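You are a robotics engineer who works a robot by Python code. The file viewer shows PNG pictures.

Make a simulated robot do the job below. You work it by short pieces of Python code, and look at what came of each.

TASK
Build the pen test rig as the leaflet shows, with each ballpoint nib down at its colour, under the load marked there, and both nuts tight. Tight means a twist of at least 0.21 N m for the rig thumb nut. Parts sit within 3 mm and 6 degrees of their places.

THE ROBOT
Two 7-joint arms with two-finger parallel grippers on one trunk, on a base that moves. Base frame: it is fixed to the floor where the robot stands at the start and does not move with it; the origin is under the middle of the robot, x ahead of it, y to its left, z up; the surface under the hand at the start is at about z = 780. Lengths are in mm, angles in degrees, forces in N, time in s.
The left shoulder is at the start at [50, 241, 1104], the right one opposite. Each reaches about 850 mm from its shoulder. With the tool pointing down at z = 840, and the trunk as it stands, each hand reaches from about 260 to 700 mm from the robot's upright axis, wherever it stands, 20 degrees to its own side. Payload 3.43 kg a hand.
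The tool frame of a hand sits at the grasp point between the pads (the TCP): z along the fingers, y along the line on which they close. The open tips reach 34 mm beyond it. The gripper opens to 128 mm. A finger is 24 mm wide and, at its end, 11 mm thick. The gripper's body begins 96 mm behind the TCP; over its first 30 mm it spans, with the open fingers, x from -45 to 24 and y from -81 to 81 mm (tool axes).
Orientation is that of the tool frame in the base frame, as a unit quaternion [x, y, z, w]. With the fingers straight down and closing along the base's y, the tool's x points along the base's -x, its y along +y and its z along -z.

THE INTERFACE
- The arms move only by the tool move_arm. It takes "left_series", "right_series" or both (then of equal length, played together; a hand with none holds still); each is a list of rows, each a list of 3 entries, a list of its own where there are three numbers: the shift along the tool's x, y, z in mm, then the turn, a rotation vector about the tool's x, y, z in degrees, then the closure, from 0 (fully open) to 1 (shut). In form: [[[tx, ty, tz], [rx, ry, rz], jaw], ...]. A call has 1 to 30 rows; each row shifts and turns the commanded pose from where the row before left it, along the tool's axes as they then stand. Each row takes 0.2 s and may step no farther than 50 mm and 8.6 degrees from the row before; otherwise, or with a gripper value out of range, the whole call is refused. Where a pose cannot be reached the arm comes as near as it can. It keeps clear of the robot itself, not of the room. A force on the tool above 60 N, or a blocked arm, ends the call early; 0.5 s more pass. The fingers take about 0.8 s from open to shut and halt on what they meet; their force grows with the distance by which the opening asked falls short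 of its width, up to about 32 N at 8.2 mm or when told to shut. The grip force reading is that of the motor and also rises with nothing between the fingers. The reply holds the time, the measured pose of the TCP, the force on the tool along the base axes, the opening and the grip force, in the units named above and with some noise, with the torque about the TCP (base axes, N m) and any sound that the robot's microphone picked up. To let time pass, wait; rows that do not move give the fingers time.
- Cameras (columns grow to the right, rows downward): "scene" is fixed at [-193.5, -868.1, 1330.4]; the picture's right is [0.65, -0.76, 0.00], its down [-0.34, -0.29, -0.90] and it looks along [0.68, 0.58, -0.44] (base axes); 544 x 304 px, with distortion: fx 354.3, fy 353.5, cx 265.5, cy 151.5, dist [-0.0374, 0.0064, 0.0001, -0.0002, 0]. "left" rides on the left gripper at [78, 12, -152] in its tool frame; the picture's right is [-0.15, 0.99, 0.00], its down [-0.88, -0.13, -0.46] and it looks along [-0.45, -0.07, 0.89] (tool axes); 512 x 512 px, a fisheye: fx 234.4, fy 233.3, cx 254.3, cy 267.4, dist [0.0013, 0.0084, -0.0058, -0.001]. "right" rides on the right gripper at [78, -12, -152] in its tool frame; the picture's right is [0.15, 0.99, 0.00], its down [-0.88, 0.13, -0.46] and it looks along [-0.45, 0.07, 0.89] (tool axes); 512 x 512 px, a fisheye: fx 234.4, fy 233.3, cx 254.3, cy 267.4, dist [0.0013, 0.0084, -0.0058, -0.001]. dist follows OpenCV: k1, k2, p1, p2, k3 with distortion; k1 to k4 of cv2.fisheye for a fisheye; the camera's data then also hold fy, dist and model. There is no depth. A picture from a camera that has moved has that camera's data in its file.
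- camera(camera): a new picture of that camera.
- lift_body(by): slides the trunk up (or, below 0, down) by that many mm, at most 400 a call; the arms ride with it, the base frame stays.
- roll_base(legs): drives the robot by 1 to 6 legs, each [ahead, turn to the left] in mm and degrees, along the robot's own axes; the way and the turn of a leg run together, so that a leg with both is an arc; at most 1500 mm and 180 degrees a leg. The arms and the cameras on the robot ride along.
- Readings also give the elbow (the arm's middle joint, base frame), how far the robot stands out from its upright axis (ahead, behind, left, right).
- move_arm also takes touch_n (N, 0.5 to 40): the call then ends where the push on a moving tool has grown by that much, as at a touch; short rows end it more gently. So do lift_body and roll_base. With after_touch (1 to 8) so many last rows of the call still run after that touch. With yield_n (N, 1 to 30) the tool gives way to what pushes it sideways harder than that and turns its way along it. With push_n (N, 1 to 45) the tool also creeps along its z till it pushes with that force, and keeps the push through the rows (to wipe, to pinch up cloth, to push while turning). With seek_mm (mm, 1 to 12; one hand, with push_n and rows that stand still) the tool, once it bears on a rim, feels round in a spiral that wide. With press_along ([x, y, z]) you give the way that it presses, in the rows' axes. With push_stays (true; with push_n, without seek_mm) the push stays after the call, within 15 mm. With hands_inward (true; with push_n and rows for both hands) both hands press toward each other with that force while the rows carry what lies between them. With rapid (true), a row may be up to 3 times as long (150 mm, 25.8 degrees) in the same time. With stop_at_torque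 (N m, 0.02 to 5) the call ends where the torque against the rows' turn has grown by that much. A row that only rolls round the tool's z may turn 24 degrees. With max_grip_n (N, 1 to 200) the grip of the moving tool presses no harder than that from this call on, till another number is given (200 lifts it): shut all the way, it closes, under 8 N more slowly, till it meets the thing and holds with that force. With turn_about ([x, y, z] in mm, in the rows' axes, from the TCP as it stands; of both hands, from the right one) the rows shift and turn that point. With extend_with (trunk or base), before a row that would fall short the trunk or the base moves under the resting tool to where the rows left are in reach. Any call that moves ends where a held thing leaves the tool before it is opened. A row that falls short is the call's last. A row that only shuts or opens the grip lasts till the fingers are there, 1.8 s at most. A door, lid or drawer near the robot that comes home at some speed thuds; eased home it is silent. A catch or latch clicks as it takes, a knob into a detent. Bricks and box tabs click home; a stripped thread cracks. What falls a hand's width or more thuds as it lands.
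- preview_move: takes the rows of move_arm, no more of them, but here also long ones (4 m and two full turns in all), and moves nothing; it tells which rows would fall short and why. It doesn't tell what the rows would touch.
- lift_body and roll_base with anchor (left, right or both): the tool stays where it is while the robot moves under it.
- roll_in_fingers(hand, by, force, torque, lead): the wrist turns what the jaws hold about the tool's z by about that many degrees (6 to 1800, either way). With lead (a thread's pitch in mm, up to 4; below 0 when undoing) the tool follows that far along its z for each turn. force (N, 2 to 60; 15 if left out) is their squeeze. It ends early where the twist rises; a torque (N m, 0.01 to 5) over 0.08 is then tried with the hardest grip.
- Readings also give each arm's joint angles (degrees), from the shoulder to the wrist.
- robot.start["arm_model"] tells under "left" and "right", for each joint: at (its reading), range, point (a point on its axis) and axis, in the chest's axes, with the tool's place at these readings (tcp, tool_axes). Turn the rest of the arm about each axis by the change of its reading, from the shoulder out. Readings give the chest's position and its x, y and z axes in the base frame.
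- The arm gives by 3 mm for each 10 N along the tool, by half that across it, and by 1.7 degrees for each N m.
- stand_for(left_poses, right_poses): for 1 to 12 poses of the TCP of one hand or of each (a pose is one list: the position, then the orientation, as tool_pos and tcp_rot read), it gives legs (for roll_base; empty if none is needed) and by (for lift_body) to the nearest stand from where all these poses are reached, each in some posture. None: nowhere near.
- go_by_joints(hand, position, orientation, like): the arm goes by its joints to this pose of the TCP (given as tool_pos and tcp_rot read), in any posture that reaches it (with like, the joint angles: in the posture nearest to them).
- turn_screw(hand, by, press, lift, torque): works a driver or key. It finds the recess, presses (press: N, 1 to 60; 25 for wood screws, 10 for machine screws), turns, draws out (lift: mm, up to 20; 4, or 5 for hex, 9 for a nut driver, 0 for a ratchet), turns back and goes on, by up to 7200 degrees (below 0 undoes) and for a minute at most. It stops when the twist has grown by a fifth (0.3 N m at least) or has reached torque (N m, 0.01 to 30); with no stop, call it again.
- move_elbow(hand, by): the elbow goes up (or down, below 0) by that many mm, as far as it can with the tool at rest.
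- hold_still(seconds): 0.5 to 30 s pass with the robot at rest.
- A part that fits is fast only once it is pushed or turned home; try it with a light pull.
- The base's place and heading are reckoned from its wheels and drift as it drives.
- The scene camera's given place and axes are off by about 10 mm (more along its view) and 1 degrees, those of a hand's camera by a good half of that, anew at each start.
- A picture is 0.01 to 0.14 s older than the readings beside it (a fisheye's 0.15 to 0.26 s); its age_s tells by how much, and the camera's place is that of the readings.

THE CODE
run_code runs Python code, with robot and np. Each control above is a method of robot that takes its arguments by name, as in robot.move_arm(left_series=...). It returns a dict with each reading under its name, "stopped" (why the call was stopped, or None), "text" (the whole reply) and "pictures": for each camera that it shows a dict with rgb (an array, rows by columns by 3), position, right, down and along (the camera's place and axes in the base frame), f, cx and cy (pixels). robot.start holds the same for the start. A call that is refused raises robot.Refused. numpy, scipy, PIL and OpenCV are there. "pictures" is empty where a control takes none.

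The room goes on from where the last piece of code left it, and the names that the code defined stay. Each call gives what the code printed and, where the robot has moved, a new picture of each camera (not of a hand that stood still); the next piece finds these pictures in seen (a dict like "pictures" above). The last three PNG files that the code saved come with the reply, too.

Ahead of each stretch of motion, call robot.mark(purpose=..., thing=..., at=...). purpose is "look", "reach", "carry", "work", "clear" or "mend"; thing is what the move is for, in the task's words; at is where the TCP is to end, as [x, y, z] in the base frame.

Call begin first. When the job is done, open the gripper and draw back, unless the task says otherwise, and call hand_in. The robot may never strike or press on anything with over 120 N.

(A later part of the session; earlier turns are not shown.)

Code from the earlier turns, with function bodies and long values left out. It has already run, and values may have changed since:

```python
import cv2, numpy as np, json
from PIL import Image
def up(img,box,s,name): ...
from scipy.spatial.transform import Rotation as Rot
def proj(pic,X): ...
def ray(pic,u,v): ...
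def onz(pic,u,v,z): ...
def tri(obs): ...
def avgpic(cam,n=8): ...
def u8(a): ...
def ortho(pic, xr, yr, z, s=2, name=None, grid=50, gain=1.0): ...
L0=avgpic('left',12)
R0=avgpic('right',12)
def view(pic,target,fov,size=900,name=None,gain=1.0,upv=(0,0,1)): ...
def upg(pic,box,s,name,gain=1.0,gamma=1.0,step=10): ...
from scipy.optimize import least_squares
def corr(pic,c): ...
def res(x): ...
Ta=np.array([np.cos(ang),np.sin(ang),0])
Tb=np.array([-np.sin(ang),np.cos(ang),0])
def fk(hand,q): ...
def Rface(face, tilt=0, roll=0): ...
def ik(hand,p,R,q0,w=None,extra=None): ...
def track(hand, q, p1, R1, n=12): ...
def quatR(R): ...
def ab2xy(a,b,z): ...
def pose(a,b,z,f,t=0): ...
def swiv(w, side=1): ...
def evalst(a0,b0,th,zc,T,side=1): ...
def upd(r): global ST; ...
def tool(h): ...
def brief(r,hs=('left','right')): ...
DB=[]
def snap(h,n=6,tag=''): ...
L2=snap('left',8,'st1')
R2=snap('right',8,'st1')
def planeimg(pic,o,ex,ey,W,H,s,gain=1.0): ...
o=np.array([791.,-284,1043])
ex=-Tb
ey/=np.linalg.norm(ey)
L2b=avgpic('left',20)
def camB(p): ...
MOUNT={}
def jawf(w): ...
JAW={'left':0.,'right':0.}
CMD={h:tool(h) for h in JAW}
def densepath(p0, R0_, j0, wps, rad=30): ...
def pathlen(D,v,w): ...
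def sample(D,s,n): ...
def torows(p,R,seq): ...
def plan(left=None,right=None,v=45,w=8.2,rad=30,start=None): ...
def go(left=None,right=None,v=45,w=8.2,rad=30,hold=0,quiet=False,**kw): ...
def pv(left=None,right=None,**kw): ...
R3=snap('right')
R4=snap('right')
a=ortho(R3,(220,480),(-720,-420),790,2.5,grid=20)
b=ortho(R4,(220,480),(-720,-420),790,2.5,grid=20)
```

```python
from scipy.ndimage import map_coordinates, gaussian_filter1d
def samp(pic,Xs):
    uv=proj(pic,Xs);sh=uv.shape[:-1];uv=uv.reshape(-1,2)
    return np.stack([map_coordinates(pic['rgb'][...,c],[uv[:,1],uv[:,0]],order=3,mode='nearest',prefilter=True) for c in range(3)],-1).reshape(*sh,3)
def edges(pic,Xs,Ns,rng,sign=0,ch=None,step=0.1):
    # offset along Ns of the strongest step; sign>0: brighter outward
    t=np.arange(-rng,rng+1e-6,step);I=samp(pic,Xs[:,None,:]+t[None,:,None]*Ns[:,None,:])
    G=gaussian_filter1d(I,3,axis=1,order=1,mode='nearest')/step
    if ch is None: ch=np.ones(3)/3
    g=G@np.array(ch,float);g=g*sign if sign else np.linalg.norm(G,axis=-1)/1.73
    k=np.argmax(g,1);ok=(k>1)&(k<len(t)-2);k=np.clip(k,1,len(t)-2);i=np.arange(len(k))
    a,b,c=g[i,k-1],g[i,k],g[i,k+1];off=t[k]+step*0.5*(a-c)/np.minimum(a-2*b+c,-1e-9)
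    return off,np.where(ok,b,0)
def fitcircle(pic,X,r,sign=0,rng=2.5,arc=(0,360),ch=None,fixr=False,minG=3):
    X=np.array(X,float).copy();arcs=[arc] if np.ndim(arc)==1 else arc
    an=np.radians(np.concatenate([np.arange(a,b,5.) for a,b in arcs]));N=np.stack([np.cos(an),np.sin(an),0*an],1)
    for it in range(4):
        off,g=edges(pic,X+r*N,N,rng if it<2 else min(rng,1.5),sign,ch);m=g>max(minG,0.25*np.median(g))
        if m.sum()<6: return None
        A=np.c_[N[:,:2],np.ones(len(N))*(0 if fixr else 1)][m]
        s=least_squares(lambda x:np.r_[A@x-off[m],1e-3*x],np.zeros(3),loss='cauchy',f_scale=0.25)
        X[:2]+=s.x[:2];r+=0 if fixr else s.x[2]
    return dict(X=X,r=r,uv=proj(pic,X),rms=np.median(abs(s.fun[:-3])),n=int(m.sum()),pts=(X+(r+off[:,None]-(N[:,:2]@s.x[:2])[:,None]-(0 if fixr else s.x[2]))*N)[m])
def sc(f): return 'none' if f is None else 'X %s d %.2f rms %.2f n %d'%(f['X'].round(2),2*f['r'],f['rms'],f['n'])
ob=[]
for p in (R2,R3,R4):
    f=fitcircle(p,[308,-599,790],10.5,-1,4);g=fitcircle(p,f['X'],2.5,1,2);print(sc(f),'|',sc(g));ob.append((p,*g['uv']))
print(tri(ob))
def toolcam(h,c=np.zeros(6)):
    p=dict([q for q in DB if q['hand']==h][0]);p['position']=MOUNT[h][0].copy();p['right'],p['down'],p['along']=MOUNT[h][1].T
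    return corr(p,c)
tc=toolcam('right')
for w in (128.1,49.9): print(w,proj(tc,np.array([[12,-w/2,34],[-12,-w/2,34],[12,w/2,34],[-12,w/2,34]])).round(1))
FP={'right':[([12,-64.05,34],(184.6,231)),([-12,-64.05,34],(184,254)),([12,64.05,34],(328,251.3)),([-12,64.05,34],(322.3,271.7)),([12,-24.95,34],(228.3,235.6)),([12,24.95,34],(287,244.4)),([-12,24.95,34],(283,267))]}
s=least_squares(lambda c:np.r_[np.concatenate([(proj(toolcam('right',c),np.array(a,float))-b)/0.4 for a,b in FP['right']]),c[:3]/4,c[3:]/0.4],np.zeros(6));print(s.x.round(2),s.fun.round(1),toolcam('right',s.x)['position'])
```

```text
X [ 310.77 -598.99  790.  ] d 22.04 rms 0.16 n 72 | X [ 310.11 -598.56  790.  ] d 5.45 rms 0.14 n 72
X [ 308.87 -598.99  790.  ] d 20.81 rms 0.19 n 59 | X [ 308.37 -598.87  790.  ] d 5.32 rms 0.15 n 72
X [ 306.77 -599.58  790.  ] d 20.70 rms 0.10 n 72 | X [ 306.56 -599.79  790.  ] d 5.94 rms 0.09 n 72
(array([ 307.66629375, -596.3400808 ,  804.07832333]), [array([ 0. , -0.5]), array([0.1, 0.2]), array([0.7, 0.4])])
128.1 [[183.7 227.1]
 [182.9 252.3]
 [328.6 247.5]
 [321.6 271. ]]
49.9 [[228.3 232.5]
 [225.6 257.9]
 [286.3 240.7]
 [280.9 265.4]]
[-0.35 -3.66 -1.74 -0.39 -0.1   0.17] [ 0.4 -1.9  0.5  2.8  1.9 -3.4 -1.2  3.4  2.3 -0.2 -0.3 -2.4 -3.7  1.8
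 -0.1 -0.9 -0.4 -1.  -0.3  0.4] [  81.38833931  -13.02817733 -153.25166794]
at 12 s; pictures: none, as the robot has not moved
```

```python
import scipy.sparse as sp, scipy.sparse.linalg as spl, time
MOUNT['left']=(np.array([78.,11.7,-152.]),MOUNT['left'][1]);MOUNT['right']=(np.array([77.7,-12.,-152.4]),MOUNT['right'][1])
CAL={'left':np.zeros(6),'right':np.zeros(6)};STT={0:np.zeros(3)}
def rv2m(v): return Rot.from_rotvec(v).as_matrix()
def standT(s,v=None):
    v=STT.setdefault(s,STT[max(STT)].copy()) if v is None else v
    return rv2m([0,0,np.radians(v[2])]),np.array([v[0],v[1],0.])
def mountT(h,c=None):
    c=CAL[h] if c is None else c;t,R=MOUNT[h];return t+R@c[:3],R@rv2m(np.radians(c[3:]))
def readtool(p):
    # mean of the two noisy readings, base frame
    if 'rt' not in p:
        t,R=MOUNT[p['hand']];Rc=camB(p)@R.T
        Rm=Rot.from_matrix([Rc,p['tool'][1]]).mean().as_matrix()
        p['rt']=((p['position']-Rm@t+p['tool'][0])/2,Rm)
    return p['rt']
def priorpose(p,c=None,sv=None):
    t,R=readtool(p);tm,Rm=mountT(p['hand'],c);Rs,ts=standT(p['stand'],sv)
    return Rs@(t+R@tm)+ts,Rs@R@Rm
def W(p):
    # the picture with its best known pose in the world (start) frame
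    c,B=p['pose'] if 'pose' in p else priorpose(p)
    q=dict(p);q['position']=c;q['right'],q['down'],q['along']=B.T;return q
def Wtool(p):
    c,B=p['pose'] if 'pose' in p else priorpose(p);tm,Rm=mountT(p['hand']);R=B@Rm.T;return c-R@tm,R
def gmask(p):
    if 'mask' in p: return p['mask']
    tc=toolcam(p['hand'],CAL[p['hand']]);m=np.zeros((512,512),np.uint8);cv2.circle(m,(254,262),246,255,-1);w=p['w']/2
    for s in (-1,1):
        pts=np.array([[x,s*(w+y),z] for x in (-14,14) for z,ys in ((36,(-1,12)),(5,(-1,24)),(-40,(-1,28)),(-96,(-1,30))) for y in ys])
        cv2.fillConvexPoly(m,cv2.convexHull(proj(tc,pts).astype(np.int32)),0)
    poly=np.array([[0,345],[75,335],[100,305],[180,322],[260,333],[340,337],[420,335],[460,390],[512,420],[512,512],[0,512]])
    if p['hand']=='left': poly=np.array([[512,345],[452,335],[430,308],[340,330],[260,341],[180,346],[100,343],[60,390],[0,420],[0,512],[512,512]])
    cv2.fillPoly(m,[poly],0);p['mask']=cv2.erode(m,np.ones((3,3),np.uint8));return p['mask']
def patch(q,X,half,res,blur):
    g=np.arange(-half,half+1)*res;U,V=np.meshgrid(g,g)
    uv=proj(q,X+np.stack([U,V,0*U],-1)).astype(np.float32)
    I=cv2.remap(q['rgb'].astype(np.float32),uv[...,0],uv[...,1],cv2.INTER_CUBIC)
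    M=cv2.remap(gmask(q),uv[...,0],uv[...,1],cv2.INTER_NEAREST)
    return (cv2.GaussianBlur(I,(0,0),blur/res) if blur>0.05 else I),M
def gsd(q,X):
    J=(proj(q,X+np.eye(3)[:2])-proj(q,X));return 1/np.linalg.svd(J)[1][-1]
LM=[]
def addlm(p,region,z=785,n=60,half=9,mind=12,q_=0.02):
    q=W(p);xs=np.arange(region[0],region[1],.8);ys=np.arange(region[2],region[3],.8);A,B=np.meshgrid(xs,ys)
    Xs=A[...,None]*Ta+B[...,None]*Tb+[0,0,z];uv=proj(q,Xs).astype(np.float32)
    I=cv2.remap(p['rgb'].astype(np.float32),uv[...,0],uv[...,1],cv2.INTER_CUBIC).mean(-1)
    M=cv2.erode(cv2.remap(gmask(p),uv[...,0],uv[...,1],cv2.INTER_NEAREST),np.ones((25,25),np.uint8))
    c=cv2.goodFeaturesToTrack(cv2.GaussianBlur(I,(0,0),1.2),n,q_,mind/.8,mask=M,blockSize=11);k=0
    for u,v in ([] if c is None else c[:,0].astype(int)):
        LM.append(dict(X=Xs[v,u].copy(),ref=p['id'],half=half,obs={p['id']:uv[v,u].astype(float)},z0=z));k+=1
    return k
def meas(p,search=3,lms=None,thr=0.88):
    gmask(p);q=W(p);k=0
    for l in (LM if lms is None else lms):
        if l['ref']==p['id'] or l.get('dead') or p['id']>l.get('until',1e9): continue
        l['obs'].pop(p['id'],None)
        uv=proj(q,l['X'])
        if not(5<uv[0]<506 and 5<uv[1]<506) or not p['mask'][int(uv[1]),int(uv[0])]: continue
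        gmask(DB[l['ref']]);qr=W(DB[l['ref']]);Xr=onz(qr,*l['obs'][l['ref']],l['X'][2])
        g1,g2=gsd(qr,Xr),gsd(q,l['X']);g=max(g1,g2)
        if g>3.3: continue
        res=0.5;h=int(l['half']/res);s=int(search/res)+1
        T,Mt=patch(qr,Xr,h,res,0.9*np.sqrt(g*g*1.2-g1*g1));I,Mi=patch(q,l['X'],h+s,res,0.9*np.sqrt(g*g*1.2-g2*g2))
        if Mi[s:-s,s:-s].min()==0: continue
        C=cv2.matchTemplate(I,T,cv2.TM_CCOEFF_NORMED);_,mx,_,(u,v)=cv2.minMaxLoc(C)
        if mx<thr or min(u,v)==0 or max(u,v)==2*s: continue
        H=np.array([[C[v,u+1]-2*mx+C[v,u-1],(C[v+1,u+1]+C[v-1,u-1]-C[v+1,u-1]-C[v-1,u+1])/4],[0,C[v+1,u]-2*mx+C[v-1,u]]]);H[1,0]=H[0,1]
        ev=np.linalg.eigvalsh(-H)
        if ev[0]<0.08*ev[1]: continue
        d=-np.linalg.solve(H,[(C[v,u+1]-C[v,u-1])/2,(C[v+1,u]-C[v-1,u])/2])
        if abs(d).max()>1.5: continue
        l['obs'][p['id']]=proj(q,l['X']+np.r_[(np.array([u,v])+d-s)*res,0]);k+=1
    return k
KK=L0['dist']
def fish(Xc):
    r=np.hypot(Xc[:,0],Xc[:,1]);th=np.arctan2(r,Xc[:,2]);s=th*(1+KK[0]*th**2+KK[1]*th**4+KK[2]*th**6+KK[3]*th**8)/np.maximum(r,1e-9)
    return np.stack([234.4*Xc[:,0]*s+254.3,233.3*Xc[:,1]*s+267.4],1)
def skew(v): 
    S=np.zeros((len(v),3,3));S[:,0,1]=-v[:,2];S[:,0,2]=v[:,1];S[:,1,2]=-v[:,0];return S-S.transpose(0,2,1)
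FP={'right':[([0,-64.05,34],(184.3,242.5)),([0,64.05,34],(325.1,261.6)),([0,24.95,34],(285,255.7)),([0,-24.95,34],(227.5,247.2))],
    'left':[([0,64,34],(334.9,241.4)),([0,-64,34],(188.3,261.7))]}
def BA(iters=8,sig=0.2,verbose=True,fsig=0.5):
    ps=[p for p in DB if p['hand']!='scene'];pi={p['id']:i for i,p in enumerate(ps)}
    for p in ps: p.setdefault('pose',priorpose(p))
    ls=[l for l in LM if len(l['obs'])>=2 and not l.get('dead')];sts=sorted(STT)
    I=np.array([pi[k] for l in ls for k in l['obs']]);J=np.array([j for j,l in enumerate(ls) for k in l['obs']]);UV=np.array([v for l in ls for v in l['obs'].values()])
    oC=6*len(ps);oS=oC+12;oL=oS+3*len(sts);N=oL+3*len(ls)
    for it in range(iters):
        c=np.array([p['pose'][0] for p in ps]);B=np.array([p['pose'][1] for p in ps]);X_=np.array([l['X'] for l in ls])
        Xc=np.einsum('nji,nj->ni',B[I],X_[J]-c[I]);r=fish(Xc)-UV
        Jp=np.stack([(fish(Xc+1e-3*e)-fish(Xc-1e-3*e))/2e-3 for e in np.eye(3)],-1)
        JX=Jp@B[I].transpose(0,2,1);Jr=Jp@skew(Xc);e=np.linalg.norm(r,axis=1)
        k=max(1.5*sig,4.0*0.5**it) if iters>5 else 1.5*sig
        w=1/sig/np.sqrt(1+(e/k)**2)
        blk=np.concatenate([-JX,Jr,JX],2)*w[:,None,None];cols=np.concatenate([6*I[:,None]+np.arange(6),oL+3*J[:,None]+np.arange(3)],1)
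        A=sp.csr_matrix((blk.ravel(),(np.repeat(np.arange(2*len(I)),9),np.repeat(cols,2,0).ravel())),shape=(2*len(I),N))
        H=(A.T@A).toarray();g=A.T@(r*w[:,None]).ravel()
        def add(idx,Jm,rr): H[np.ix_(idx,idx)]+=Jm.T@Jm;g[idx]+=Jm.T@rr
        pr=[]
        for i,p in enumerate(ps):
            hi=0 if p['hand']=='left' else 1;si=sts.index(p['stand'])
            def f(d):
                c0,B0=priorpose(p,CAL[p['hand']]+d[6:12],STT[p['stand']]+d[12:])
                return np.r_[(p['pose'][0]+d[:3]-c0)/0.7,np.degrees(Rot.from_matrix(p['pose'][1]@rv2m(d[3:6])@B0.T).as_rotvec())/0.075]
            r0=f(np.zeros(15));pr.append(r0)
            if it==0 or 'Jpr' not in p: p['Jpr']=np.stack([(f(1e-5*e_)-r0)/1e-5 for e_ in np.eye(15)],1)
            add(np.r_[6*i+np.arange(6),oC+6*hi+np.arange(6),oS+3*si+np.arange(3)],p['Jpr'],r0)
        fr={}
        for hi,h in enumerate(('left','right')):
            def f(d):
                cc=CAL[h]+d;tm,Rm=mountT(h,cc)
                return np.r_[((fish((np.array([a for a,b in FP[h]],float)-tm)@Rm)-np.array([b for a,b in FP[h]]))/fsig).ravel(),cc[:3]/3.5,cc[3:]/0.4]
            r0=f(np.zeros(6));fr[h]=r0[:-6]*fsig;add(oC+6*hi+np.arange(6),np.stack([(f(1e-5*e_)-r0)/1e-5 for e_ in np.eye(6)],1),r0)
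        for si,s in enumerate(sts):
            wt=np.array([1e3,1e3,1e3]) if s==0 else np.array([.03,.03,.2]);add(oS+3*si+np.arange(3),np.diag(wt),wt*STT[s])
        zi=oL+3*np.arange(len(ls))+2;H[zi,zi]+=1/15.**2;g[zi]+=(X_[:,2]-np.array([l['z0'] for l in ls]))/15.**2
        d=-np.linalg.solve(H+1e-9*np.eye(N),g)
        for i,p in enumerate(ps): p['pose']=(p['pose'][0]+d[6*i:6*i+3],p['pose'][1]@rv2m(d[6*i+3:6*i+6]))
        CAL['left']=CAL['left']+d[oC:oC+6];CAL['right']=CAL['right']+d[oC+6:oC+12]
        for si,s in enumerate(sts): STT[s]=STT[s]+d[oS+3*si:oS+3*si+3]
        for j,l in enumerate(ls): l['X']=l['X']+d[oL+3*j:oL+3*j+3]
    for j,l in enumerate(ls): l['e']=float(np.median(e[J==j]))
    if verbose:
        Cv=np.sqrt(np.diag(np.linalg.inv(H+1e-9*np.eye(N))))
        print('obs',len(I),'lms',len(ls),'med err %.3f'%np.median(e),'>0.6: %d'%(e>.6).sum(),'prior rms',np.sqrt(np.mean(np.square(pr),0)).round(2))
        for hi,h in enumerate(CAL): print(h,CAL[h].round(2),'sd',Cv[oC+6*hi:oC+6*hi+6].round(2),'cam in tool',mountT(h)[0].round(2),'finger res',fr[h].round(1))
        print({s:v.round(2) for s,v in STT.items()},'n per pic',np.bincount(I,minlength=len(ps))[-12:])
t=time.time()
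print(addlm(L0,(370,680,-130,440),786,60),addlm(R0,(370,680,-480,-130),788,40),addlm(R4,(370,800,-800,-400),783,40))
for p in DB: print(meas(p,12),end=' ')
BA()
for p in DB: meas(p,3)
BA();print(time.time()-t)
```

```text
60 40 40
0 22 54 55 26 25 42 5 obs 345 lms 116 med err 0.104 >0.6: 30 prior rms [0.63 1.36 1.96 0.93 0.44 1.37]
left [-6.61 -2.06  5.73 -0.37  0.28  0.07] sd [0.69 0.63 0.79 0.16 0.15 0.14] cam in tool [  78.19    5.04 -145.97] finger res [-0.1  0.2 -0.1 -0.5]
right [ 0.31 -2.11 -1.23 -0.2  -0.35 -0.25] sd [0.47 0.54 0.71 0.13 0.11 0.13] cam in tool [  80.15  -12.05 -152.53] finger res [ 0.1 -0.4  0.9  0.4 -0.4  0.1  0.5  0.6]
{0: array([-0., -0., -0.]), 1: array([ 1.28,  2.44, -0.36])} n per pic [55 56 54 55 26 25 42 32]
obs 344 lms 114 med err 0.104 >0.6: 22 prior rms [0.5  1.54 1.76 1.04 0.55 1.39]
left [-6.69 -2.17  5.58 -0.41  0.29  0.07] sd [0.67 0.62 0.79 0.16 0.15 0.14] cam in tool [  78.36    4.99 -146.05] finger res [-0.1  0.2  0.  -0.5]
right [ 0.42 -2.22 -1.33 -0.23 -0.38 -0.3 ] sd [0.46 0.53 0.71 0.13 0.11 0.13] cam in tool [  80.32  -11.96 -152.57] finger res [ 0.1 -0.4  0.8  0.5 -0.4  0.2  0.5  0.6]
{0: array([-0., -0.,  0.]), 1: array([ 1.4 ,  1.98, -0.31])} n per pic [54 55 54 54 25 24 42 36]
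7.811334609985352
at 12 s; pictures: none, as the robot has not moved
```

```python
def ab(X): X=np.asarray(X);return np.stack([X@Ta,X@Tb,X[...,2]],-1)
for p in DB: print(p['id'],p['hand'],(p['pose'][0]-priorpose(p)[0]).round(2),np.degrees(Rot.from_matrix(p['pose'][1]@priorpose(p)[1].T).as_rotvec()).round(2))
print(np.array([np.r_[ab(l['X']),len(l['obs']),l['e']] for l in LM if len(l['obs'])>=3 and ab(l['X'])[1]<-400]).round(1))
print(np.array([np.r_[ab(l['X']),len(l['obs']),l['e']] for l in LM if len(l['obs'])>=4 and ab(l['X'])[1]>20 and ab(l['X'])[0]<520]).round(1))
ob=[]
for p in (R2,R3,R4):
    q=W(p);f=fitcircle(q,[308,-599,790],10.5,-1,4);g=fitcircle(q,f['X'],2.5,1,2);print(sc(f),'|',sc(g));ob.append((q,*f['uv']))
print(tri(ob),Wtool(R4)[0])
```

```text
0 left [ 0.02  0.39 -0.65] [ 0.   -0.01  0.02]
1 right [ 0.02 -0.6  -0.88] [-0.01  0.02 -0.07]
2 left [-0.21  0.16  0.27] [0.05 0.03 0.04]
3 right [ 0.16  0.06 -0.58] [ 0.01  0.01 -0.01]
4 left [ 0.09 -1.08  0.59] [-0.08 -0.02 -0.04]
5 right [ 0.3  -1.66  0.36] [-0.15 -0.03 -0.18]
6 right [-0.7   0.63  2.28] [ 0.06 -0.07  0.1 ]
7 right [ 0.31  2.12 -2.16] [0.12 0.08 0.15]
[[ 4.232e+02 -4.161e+02  7.840e+02  3.000e+00  1.000e-01]
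 [ 4.111e+02 -4.136e+02  7.841e+02  3.000e+00  1.000e-01]
 [ 3.982e+02 -4.128e+02  7.837e+02  3.000e+00  0.000e+00]
 [ 4.049e+02 -4.735e+02  7.848e+02  3.000e+00  0.000e+00]
 [ 4.274e+02 -4.778e+02  7.850e+02  3.000e+00  1.000e-01]
 [ 5.205e+02 -4.696e+02  8.036e+02  3.000e+00  3.000e-01]
 [ 5.560e+02 -4.341e+02  8.140e+02  3.000e+00  2.000e-01]
 [ 7.345e+02 -4.306e+02  7.854e+02  3.000e+00  2.000e-01]
 [ 5.540e+02 -4.551e+02  8.126e+02  3.000e+00  3.000e-01]
 [ 6.264e+02 -4.400e+02  8.167e+02  3.000e+00  1.000e-01]]
[[4.149e+02 9.120e+01 7.832e+02 4.000e+00 0.000e+00]
 [4.155e+02 1.125e+02 7.824e+02 4.000e+00 1.000e-01]
 [4.937e+02 2.540e+01 7.849e+02 4.000e+00 1.000e-01]
 [4.171e+02 1.942e+02 7.817e+02 4.000e+00 0.000e+00]
 [4.155e+02 1.318e+02 7.831e+02 4.000e+00 1.000e-01]
 [4.162e+02 1.719e+02 7.826e+02 4.000e+00 1.000e-01]
 [4.162e+02 1.532e+02 7.827e+02 4.000e+00 1.000e-01]
 [3.960e+02 2.020e+01 7.834e+02 5.000e+00 1.000e-01]
 [4.169e+02 2.119e+02 7.826e+02 4.000e+00 1.000e-01]
 [4.179e+02 2.343e+02 7.807e+02 4.000e+00 1.000e-01]
 [3.991e+02 8.950e+01 7.831e+02 4.000e+00 1.000e-01]
 [4.043e+02 1.195e+02 7.818e+02 4.000e+00 1.000e-01]]
X [ 307.24 -604.18  790.  ] d 22.07 rms 0.17 n 72 | X [ 306.59 -603.73  790.  ] d 5.46 rms 0.14 n 72
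X [ 304.49 -598.2   790.  ] d 21.00 rms 0.19 n 59 | X [ 303.98 -598.09  790.  ] d 5.36 rms 0.15 n 72
X [ 303.62 -594.67  790.  ] d 20.56 rms 0.11 n 72 | X [ 303.42 -594.88  790.  ] d 5.90 rms 0.09 n 72
(array([ 306.10410637, -603.77866329,  766.7443504 ]), [array([ 0.4, -1.9]), array([-0.1,  0.4]), array([2.6, 1.7])]) [ 309.18169646 -597.80085285  908.90812669]
at 12 s; pictures: none, as the robot has not moved
```

```python
def showlm(p,s=2.2,k=20):
    im=cv2.resize(u8(p['rgb']),None,fx=s,fy=s,interpolation=cv2.INTER_CUBIC);q=W(p)
    for j,l in enumerate(LM):
        if p['id'] in l['obs'] and len(l['obs'])>1 and not l.get('dead'):
            uv=l['obs'][p['id']];r=proj(q,l['X'])-uv;a=((uv+.5)*s-.5).astype(int)
            cv2.circle(im,tuple(a),3,(255,0,255),1);cv2.line(im,tuple(a),tuple((a+r*k*s).astype(int)),(255,0,0),1);cv2.putText(im,'%d'%l['X'][2],tuple(a+4),0,0.35,(255,128,0),1)
    return im[:int(380*s)]
for n,p in zip('abc',(R2,R3,R4)): Image.fromarray(showlm(p,2.6)).save(n+'.png')
```

```text
at 12 s; pictures: a.png, b.png, c.png
```

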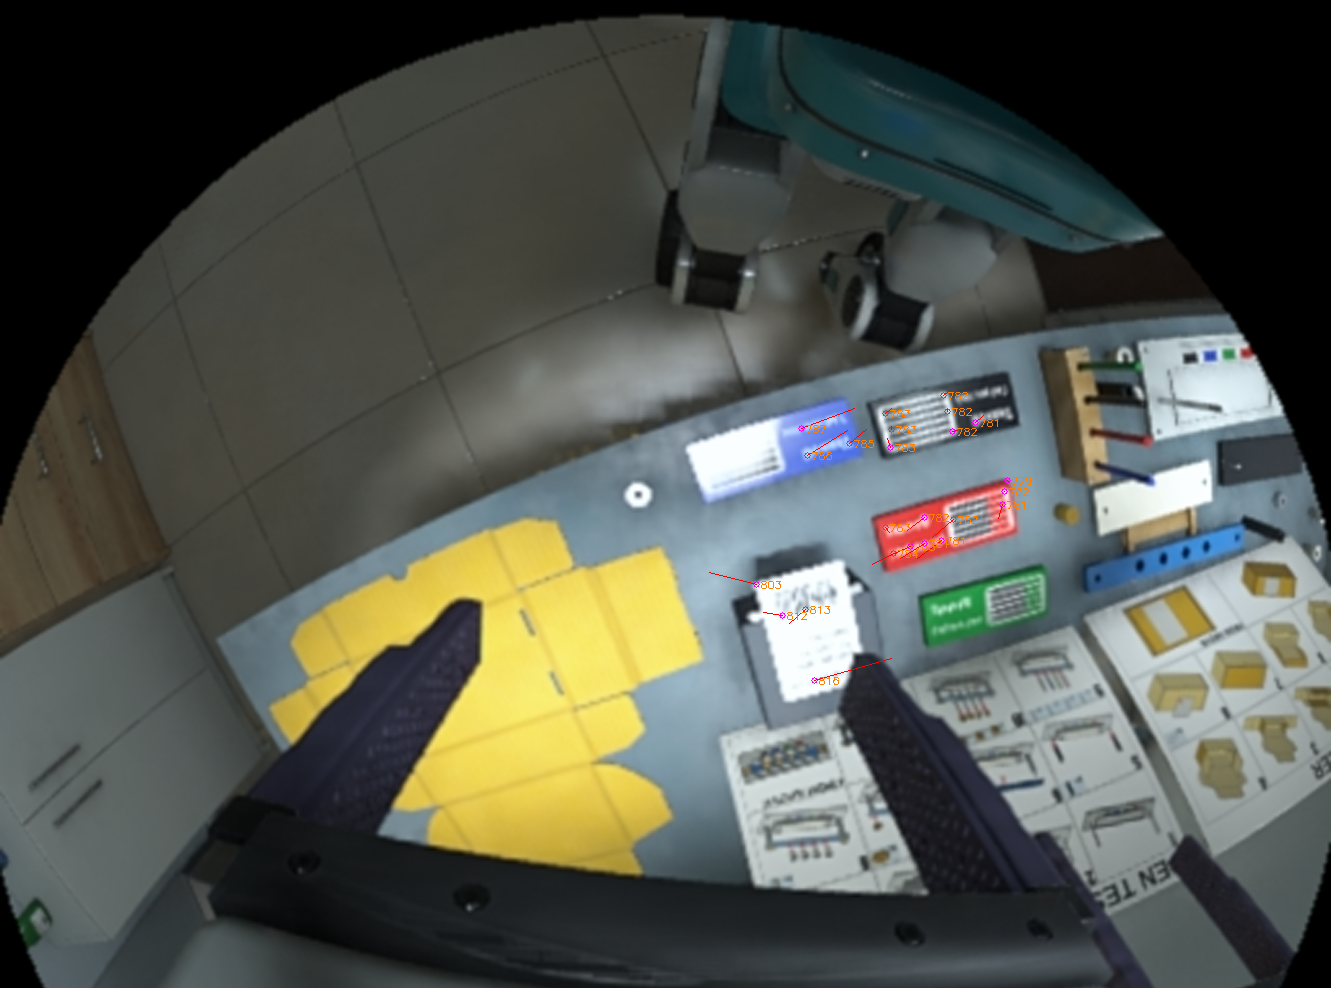

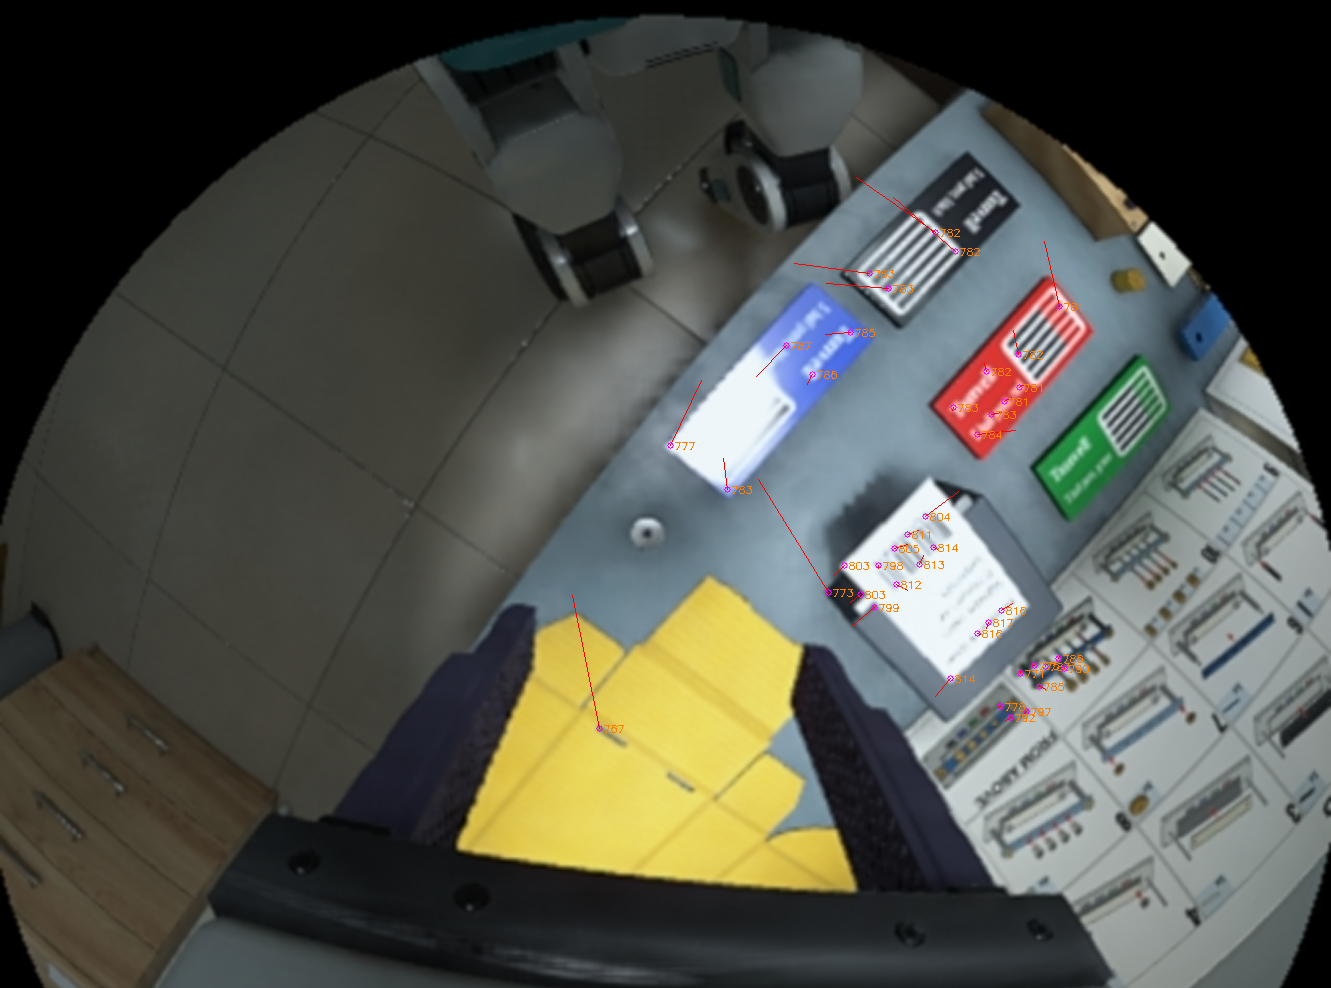

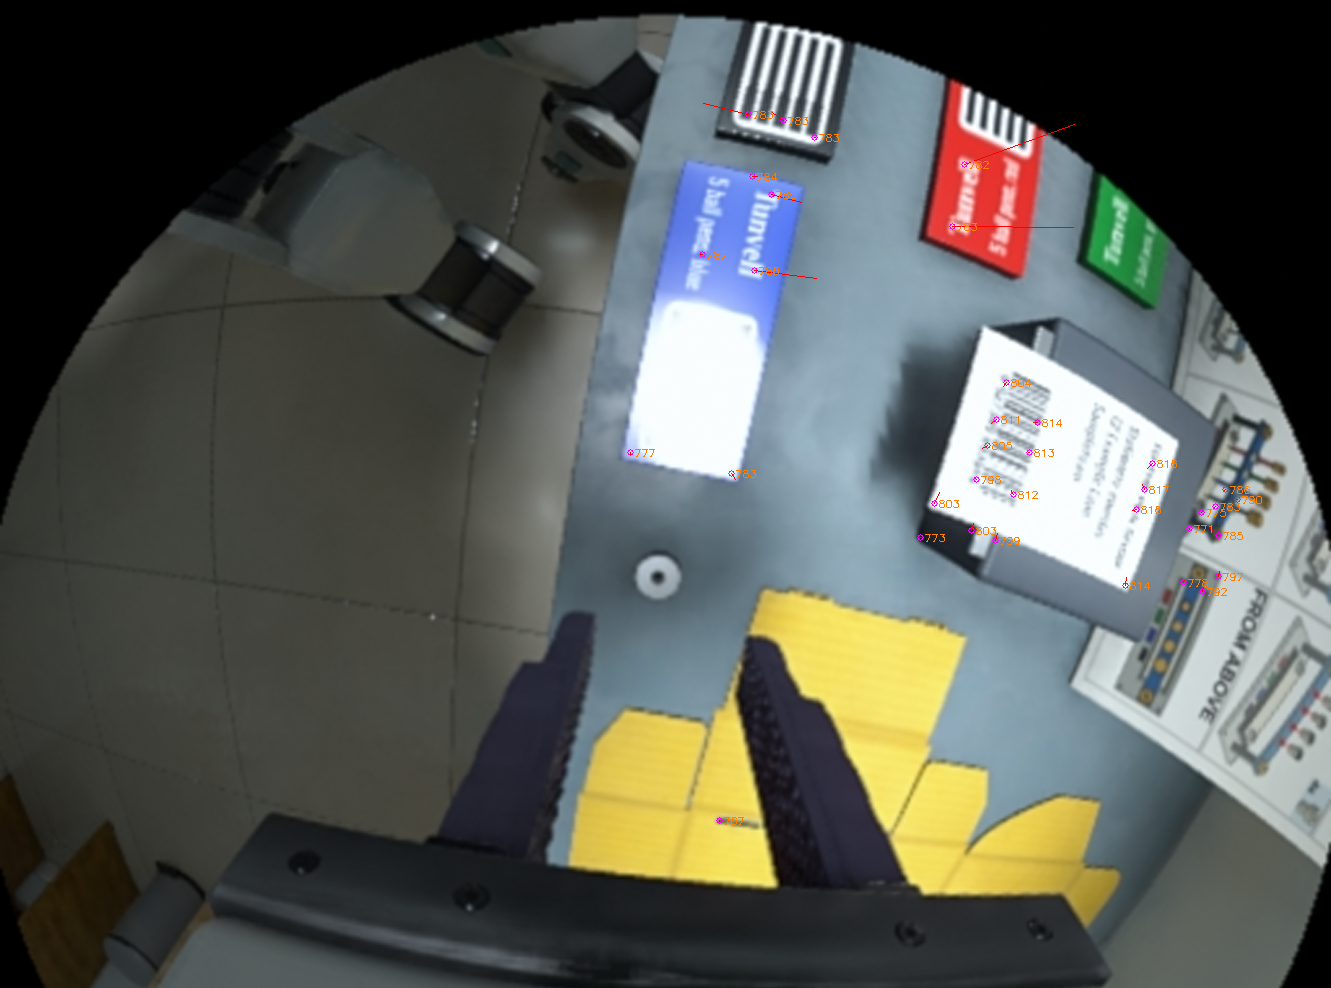

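```python
import inspect
_BA=BA
def BA(iters=8,**k):
    # the height prior follows the estimate, so it only damps
    for n in range(2):
        for l in LM: l['z0']=l['X'][2]
        _BA(iters if n==0 else 4,verbose=(n==1 and k.get('verbose',True)),**{a:b for a,b in k.items() if a!='verbose'})
def addpt(p,uv,z,half=9,**k):
    LM.append(dict(X=onz(W(p),*uv,z),ref=p['id'],half=half,obs={p['id']:np.array(uv,float)},z0=z,**k));return LM[-1]
for uv in [(292.5,226),(370,243),(240,272),(271,276),(357,292),(379,295)]: addpt(R4,uv,782,10)
addpt(R4,(252.5,221.5),790,14,until=9)
for p in DB: meas(p,12)
for i in range(2): BA(verbose=False)
for p in DB: meas(p,4)
BA(verbose=False)
for p in DB: meas(p,2)
BA()
for p in DB: print(p['id'],p['hand'],(p['pose'][0]-priorpose(p)[0]).round(2),np.degrees(Rot.from_matrix(p['pose'][1]@priorpose(p)[1].T).as_rotvec()).round(2))
np.set_printoptions(suppress=True,linewidth=150)
print(np.array([np.r_[ab(l['X']),len(l['obs']),l.get('e',0)] for l in LM[-7:]]).round(1))
ob=[]
for p in (R2,R3,R4):
    q=W(p);f=fitcircle(q,[306,-599,790],10.5,-1,4);g=fitcircle(q,f['X'],2.5,1,2);print(sc(f),'|',sc(g));ob.append((q,*f['uv']))
print(tri(ob),Wtool(R4)[0])
Image.fromarray(showlm(R3,2.4)).save('a.png');Image.fromarray(showlm(L0,2.4)).save('b.png')
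```

```text
obs 406 lms 122 med err 0.100 >0.6: 32 prior rms [0.77 1.49 1.72 0.85 0.67 3.1 ]
left [-7.52 -2.33  5.2  -0.44  0.56  0.47] sd [0.61 0.59 0.77 0.14 0.13 0.12] cam in tool [  78.8     4.22 -146.32] finger res [-0.7 -0.2 -0.1 -0. ]
right [-1.66 -1.98 -2.07 -0.18  0.13 -0.13] sd [0.43 0.45 0.7  0.11 0.1  0.12] cam in tool [  80.13  -14.04 -153.34] finger res [ 0.5 -0.3  0.6  0.3 -0.3  0.   0.8  0.7]
{0: array([ 0.,  0., -0.]), 1: array([-4.91, -4.97,  0.25])} n per pic [57 66 54 62 39 28 55 45]
0 left [-0.03  0.7   0.29] [ 0.03 -0.02  0.09]
1 right [ 0.01 -0.75 -1.68] [ 0.01 -0.01 -0.17]
2 left [-0.38  0.42  0.39] [0.02 0.03 0.13]
3 right [ 0.4  -0.37 -1.12] [ 0.   -0.01 -0.1 ]
4 left [ 0.75 -0.41 -0.34] [-0.01 -0.07 -0.21]
5 right [ 0.08 -1.83 -0.73] [-0.16  0.02 -0.36]
6 right [-1.15  0.33  2.46] [0.05 0.1  0.22]
7 right [0.32 1.9  0.71] [ 0.05 -0.07  0.37]
[[ 461.2 -539.3  766.7    3.     0.1]
 [ 567.9 -533.1  782.     1.     0. ]
 [ 402.2 -620.3  766.9    2.     0.1]
 [ 448.4 -620.5  764.5    3.     0.2]
 [ 594.1 -626.2  766.1    2.     0. ]
 [ 618.9 -613.1  782.     1.     0. ]
 [ 407.2 -540.8  772.9    1.     0.8]]
X [ 306.91 -605.7   790.  ] d 22.04 rms 0.16 n 72 | X [ 306.25 -605.27  790.  ] d 5.45 rms 0.14 n 72
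X [ 303.91 -601.49  790.  ] d 21.01 rms 0.18 n 60 | X [ 303.41 -601.39  790.  ] d 5.37 rms 0.15 n 72
X [ 304.62 -599.96  790.  ] d 20.84 rms 0.10 n 72 | X [ 304.41 -600.18  790.  ] d 5.98 rms 0.09 n 72
(array([ 306.00262584, -605.67014205,  773.57479275]), [array([ 0.1, -1.3]), array([0.2, 0.7]), array([1.3, 0.7])]) [ 309.39303883 -602.15838474  911.87108953]
at 12 s; pictures: a.png, b.png
```

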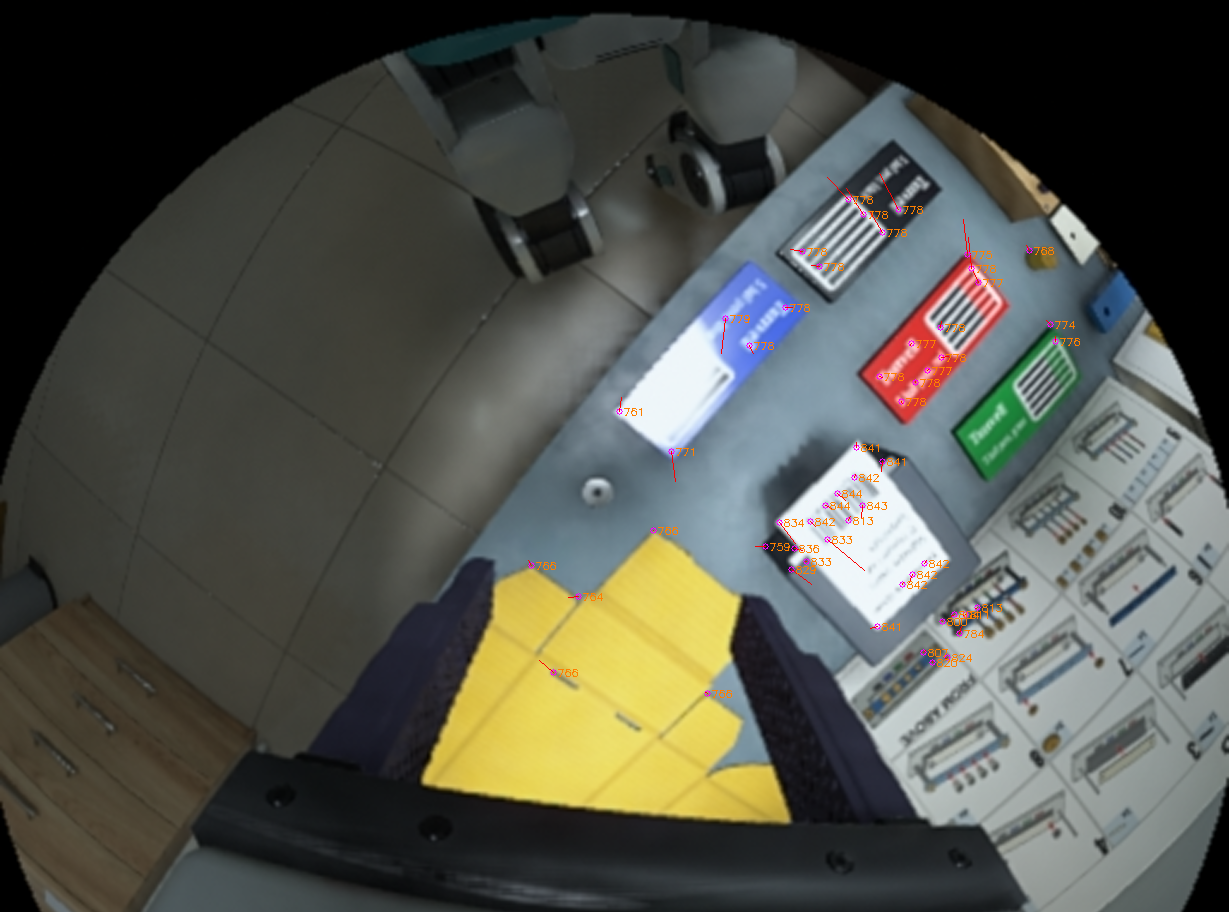

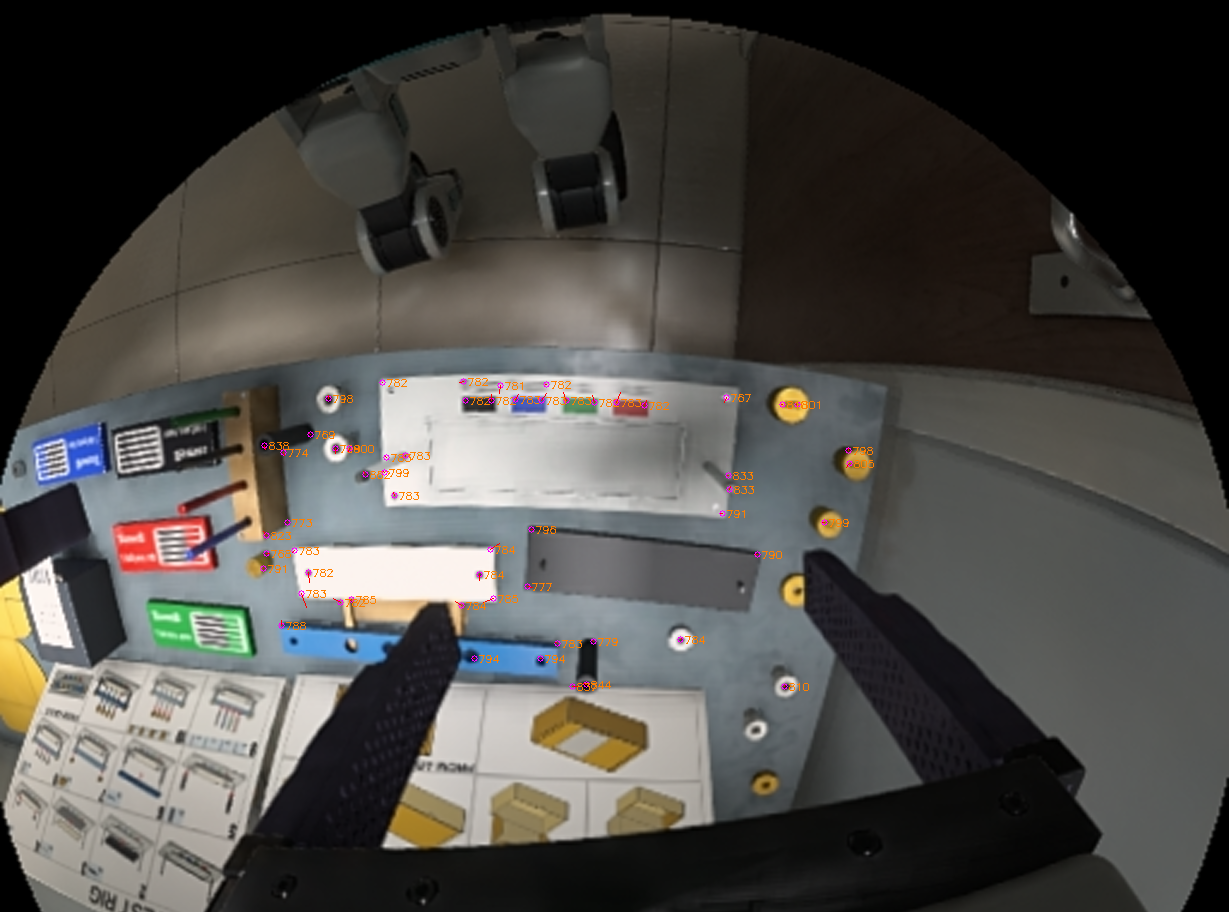

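```python
INT={'left':np.zeros(6),'right':np.zeros(6)}  # df(%), aspect(%), dcx, dcy, dk1*100, dk2*100
ISD=np.array([1.,0.2,2.,2.,0.7,0.3])
def fish(Xc,k=np.zeros(6)):
    k=np.atleast_2d(k);r=np.hypot(Xc[:,0],Xc[:,1]);th=np.arctan2(r,Xc[:,2]);s=(1+k[:,0]/100)*th*(1+(KK[0]+k[:,4]/100)*th**2+(KK[1]+k[:,5]/100)*th**4+KK[2]*th**6+KK[3]*th**8)/np.maximum(r,1e-9)
    return np.stack([234.4*Xc[:,0]*s+254.3+k[:,2],233.3*(1+k[:,1]/100)*Xc[:,1]*s+267.4+k[:,3]],1)
def setint(q,h):
    k=INT[h];q['f']=234.4*(1+k[0]/100);q['fy']=233.3*(1+k[0]/100)*(1+k[1]/100);q['cx']=254.3+k[2];q['cy']=267.4+k[3];q['dist']=KK+np.r_[k[4]/100,k[5]/100,0,0];return q
def W(p):
    c,B=p['pose'] if 'pose' in p else priorpose(p)
    q=dict(p);q['position']=c;q['right'],q['down'],q['along']=B.T;return setint(q,p['hand'])
def toolcam(h,c=None):
    t,R=mountT(h,c);q=dict(model='fisheye',position=t);q['right'],q['down'],q['along']=R.T;return setint(q,h)
PSD=[0.7,0.075]
def BA(iters=8,sig=0.2,verbose=True,fsig=0.5):
    ps=[p for p in DB if p['hand']!='scene'];pi={p['id']:i for i,p in enumerate(ps)};HS=('left','right')
    for p in ps: p.setdefault('pose',priorpose(p))
    ls=[l for l in LM if len(l['obs'])>=2 and not l.get('dead')];sts=sorted(STT)
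    I=np.array([pi[k] for l in ls for k in l['obs']]);J=np.array([j for j,l in enumerate(ls) for k in l['obs']]);UV=np.array([v for l in ls for v in l['obs'].values()])
    hI=np.array([HS.index(p['hand']) for p in ps])[I]
    oC=6*len(ps);oK=oC+12;oS=oK+12;oL=oS+3*len(sts);N=oL+3*len(ls)
    for it in range(iters):
        c=np.array([p['pose'][0] for p in ps]);B=np.array([p['pose'][1] for p in ps]);X_=np.array([l['X'] for l in ls]);K=np.array([INT[h] for h in HS])[hI]
        Xc=np.einsum('nji,nj->ni',B[I],X_[J]-c[I]);u0=fish(Xc,K);r=u0-UV
        Jp=np.stack([(fish(Xc+1e-3*e,K)-u0)/1e-3 for e in np.eye(3)],-1);Jk=np.stack([(fish(Xc,K+1e-3*e)-u0)/1e-3 for e in np.eye(6)],-1)
        JX=Jp@B[I].transpose(0,2,1);Jr=Jp@skew(Xc);e=np.linalg.norm(r,axis=1)
        k=max(1.5*sig,4.0*0.5**it) if iters>5 else 1.5*sig
        w=1/sig/np.sqrt(1+(e/k)**2)
        blk=np.concatenate([-JX,Jr,JX,Jk],2)*w[:,None,None];cols=np.concatenate([6*I[:,None]+np.arange(6),oL+3*J[:,None]+np.arange(3),oK+6*hI[:,None]+np.arange(6)],1)
        A=sp.csr_matrix((blk.ravel(),(np.repeat(np.arange(2*len(I)),15),np.repeat(cols,2,0).ravel())),shape=(2*len(I),N))
        H=(A.T@A).toarray();g=A.T@(r*w[:,None]).ravel()
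        def add(idx,Jm,rr): H[np.ix_(idx,idx)]+=Jm.T@Jm;g[idx]+=Jm.T@rr
        pr=[]
        for i,p in enumerate(ps):
            hi=HS.index(p['hand']);si=sts.index(p['stand'])
            def f(d):
                c0,B0=priorpose(p,CAL[p['hand']]+d[6:12],STT[p['stand']]+d[12:])
                return np.r_[p['pose'][0]+d[:3]-c0,np.degrees(Rot.from_matrix(p['pose'][1]@rv2m(d[3:6])@B0.T).as_rotvec())]
            r0=f(np.zeros(15));pr.append(r0);wt=1/np.repeat(PSD,3)/p.get('loose',1)
            if 'Jp2' not in p: p['Jp2']=np.stack([(f(1e-5*e_)-r0)/1e-5 for e_ in np.eye(15)],1)
            add(np.r_[6*i+np.arange(6),oC+6*hi+np.arange(6),oS+3*si+np.arange(3)],p['Jp2']*wt[:,None],r0*wt)
        fr={}
        for hi,h in enumerate(HS):
            def f(d):
                cc=CAL[h]+d[:6];kk=INT[h]+d[6:];tm,Rm=mountT(h,cc)
                return np.r_[((fish((np.array([a for a,b in FP[h]],float)-tm)@Rm,kk)-np.array([b for a,b in FP[h]]))/fsig).ravel(),cc[:3]/3.5,cc[3:]/0.4,kk/ISD]
            r0=f(np.zeros(12));fr[h]=r0[:-12]*fsig;add(np.r_[oC+6*hi+np.arange(6),oK+6*hi+np.arange(6)],np.stack([(f(1e-5*e_)-r0)/1e-5 for e_ in np.eye(12)],1),r0)
        for si,s in enumerate(sts):
            wt=np.array([1e3,1e3,1e3]) if s==0 else np.array([.03,.03,.2]);add(oS+3*si+np.arange(3),np.diag(wt),wt*STT[s])
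        li=np.arange(oL,N);H[li,li]+=1/25.**2
        d=-np.linalg.solve(H,g)
        for i,p in enumerate(ps): p['pose']=(p['pose'][0]+d[6*i:6*i+3],p['pose'][1]@rv2m(d[6*i+3:6*i+6]))
        for hi,h in enumerate(HS): CAL[h]=CAL[h]+d[oC+6*hi:oC+6*hi+6];INT[h]=INT[h]+d[oK+6*hi:oK+6*hi+6]
        for si,s in enumerate(sts): STT[s]=STT[s]+d[oS+3*si:oS+3*si+3]
        for j,l in enumerate(ls): l['X']=l['X']+d[oL+3*j:oL+3*j+3]
    for j,l in enumerate(ls): l['e']=float(np.median(e[J==j]))
    if verbose:
        Cv=np.sqrt(np.diag(np.linalg.inv(H)))
        print('obs',len(I),'lms',len(ls),'med err %.3f'%np.median(e),'>0.6: %d'%(e>.6).sum(),'prior rms',np.sqrt(np.mean(np.square(pr),0)).round(2))
        for hi,h in enumerate(HS):
            print(h,CAL[h].round(2),'sd',Cv[oC+6*hi:oC+6*hi+6].round(2),'cam in tool',mountT(h)[0].round(2),'finger res',fr[h].round(1))
            print('   lens',INT[h].round(2),'sd',Cv[oK+6*hi:oK+6*hi+6].round(2))
        print({s:v.round(2) for s,v in STT.items()},'n per pic',np.bincount(I,minlength=len(ps))[-12:])
BA(12)
for p in DB: meas(p,3)
BA(8)
for p in DB: print(p['id'],p['hand'],(p['pose'][0]-priorpose(p)[0]).round(2),np.degrees(Rot.from_matrix(p['pose'][1]@priorpose(p)[1].T).as_rotvec()).round(2))
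print(np.array([np.r_[ab(l['X']),len(l['obs']),l.get('e',0)] for l in LM[-7:]]).round(1))
ob=[]
for p in (R2,R3,R4):
    q=W(p);f=fitcircle(q,[306,-599,790],10.5,-1,4);g=fitcircle(q,f['X'],2.5,1,2);print(sc(f),'|',sc(g));ob.append((q,*f['uv']))
print(tri(ob),Wtool(R4)[0])
```

```text
obs 406 lms 122 med err 0.092 >0.6: 23 prior rms [0.46 0.74 0.88 0.05 0.03 0.18]
left [-6.73 -1.69  3.75 -0.13  0.03  0.37] sd [0.72 0.84 1.51 0.24 0.25 0.14] cam in tool [  78.77    5.01 -147.89] finger res [-0.1 -0.  -0.1 -0. ]
   lens [ 1.05 -0.08 -1.09 -0.36  0.03 -0.24] sd [0.52 0.13 1.07 1.04 0.39 0.23]
right [-1.31 -1.05 -5.97 -0.37  1.08  0.02] sd [0.48 0.63 1.19 0.22 0.22 0.13] cam in tool [  81.13  -13.82 -157.24] finger res [ 0.4 -0.1  0.4  0.1 -0.6 -0.1  0.6  0.7]
   lens [ 1.74 -0.07  4.16  1.73 -0.76 -0.16] sd [0.37 0.11 0.99 1.01 0.3  0.22]
{0: array([ 0.,  0., -0.]), 1: array([-3.46,  0.24,  0.12])} n per pic [57 66 54 62 39 28 55 45]
obs 415 lms 122 med err 0.091 >0.6: 23 prior rms [0.47 0.76 0.94 0.05 0.03 0.2 ]
left [-6.87 -1.67  3.72 -0.17  0.05  0.39] sd [0.71 0.83 1.5  0.24 0.25 0.14] cam in tool [  78.79    4.88 -147.93] finger res [-0.1 -0.1 -0.1  0. ]
   lens [ 1.09 -0.09 -1.15 -0.16  0.02 -0.25] sd [0.52 0.13 1.06 1.03 0.38 0.23]
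right [-1.44 -1.05 -6.12 -0.41  1.09  0.02] sd [0.48 0.62 1.19 0.22 0.22 0.13] cam in tool [  81.17  -13.96 -157.38] finger res [ 0.4 -0.1  0.3  0.1 -0.6 -0.1  0.6  0.7]
   lens [ 1.77 -0.05  4.07  1.91 -0.74 -0.18] sd [0.37 0.11 0.98 1.   0.3  0.22]
{0: array([ 0.,  0., -0.]), 1: array([-3.7 , -0.25,  0.15])} n per pic [57 68 56 65 41 28 55 45]
0 left [0.07 0.33 0.04] [ 0.03 -0.01  0.04]
1 right [-0.03 -0.32 -0.92] [-0.01 -0.01 -0.1 ]
2 left [-0.28  0.2   0.03] [0.02 0.04 0.09]
3 right [ 0.25 -0.21 -0.15] [ 0.01  0.   -0.05]
4 left [ 0.03 -0.49 -0.19] [-0.05 -0.01 -0.13]
5 right [ 0.17 -1.26 -0.55] [-0.1   0.   -0.36]
6 right [-0.99  0.23  2.29] [0.09 0.04 0.21]
7 right [ 0.79  1.52 -0.55] [-0.01 -0.06  0.29]
[[ 460.2 -534.4  770.1    3.     0.1]
 [ 567.9 -533.1  782.     1.     0. ]
 [ 401.9 -613.4  770.9    2.     0.1]
 [ 447.  -613.8  768.5    3.     0.3]
 [ 589.9 -620.5  769.1    2.     0.2]
 [ 618.9 -613.1  782.     1.     0. ]
 [ 407.2 -540.8  772.9    1.     0.8]]
X [ 307.74 -600.19  790.  ] d 21.87 rms 0.17 n 72 | X [ 307.1  -599.76  790.  ] d 5.41 rms 0.14 n 72
X [ 304.86 -596.89  790.  ] d 20.85 rms 0.18 n 60 | X [ 304.37 -596.8   790.  ] d 5.33 rms 0.15 n 72
X [ 305.4 -596.   790. ] d 20.71 rms 0.11 n 72 | X [ 305.2  -596.22  790.  ] d 5.94 rms 0.09 n 72
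(array([ 306.54069614, -599.74169902,  779.76334884]), [array([ 0.1, -1.2]), array([0.3, 0.6]), array([1.1, 0.6])]) [ 309.93046004 -598.52073581  910.70306174]
at 12 s; pictures: none, as the robot has not moved
```

```python
def shift(a,b,box=(260,60,460,220)):
    x0,y0,x1,y1=box;A=a[y0:y1,x0:x1].astype(np.float32).mean(-1);B=b[y0:y1,x0:x1].astype(np.float32).mean(-1)
    return cv2.findTransformECC(A,B,np.eye(2,3,dtype=np.float32),cv2.MOTION_TRANSLATION)[1][:,2].round(2)
n=avgpic('right',4);print(shift(R4['rgb'],n['rgb']),n['position'],R4['position'],n['age_s'])
r=upd(robot.hold_still(seconds=0.5));brief(r)
n=avgpic('right',4);print(shift(R4['rgb'],n['rgb']),n['position'])
n=avgpic('left',4);print(shift(L2['rgb'],n['rgb'],(150,60,400,220)),shift(L2b['rgb'],n['rgb'],(150,60,400,220)),n['position'],L2['position'])
```

```text
[ 0.   -0.01] [ 313.  -522.  1063.8] [ 313.  -522.  1063.8] 0.238
t 12.2 stopped None | 
 left pos [572.6, -418.1, 1152.2] F [-0.9, 0.0, 1.3] T [-0.01, -0.01, 0.06] w 128.0 gf 0.0 q [108.5, 21.6, -76.6, 72.1, 101.3, -114.1, 54.9] el [574.6, -145.6, 1262.9]
 right pos [310.9, -600.0, 911.5] F [-0.7, 0.1, -0.2] T [-0.02, -0.02, -0.01] w 49.9 gf 0.0 q [99.9, 44.5, -105.0, 113.2, -86.5, 80.2, -51.8] el [43.0, -724.8, 1198.1]
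  base [105.1, -200.2, -39.0] chest z 1163.5
[ 1.68 -3.99] [ 313.9 -521.6 1065.2]
[-0.1   0.04] [-0.1   0.04] [ 519.3 -360.6 1303.9] [ 519.4 -360.5 1303.8]
at 12 s; pictures: scene
```

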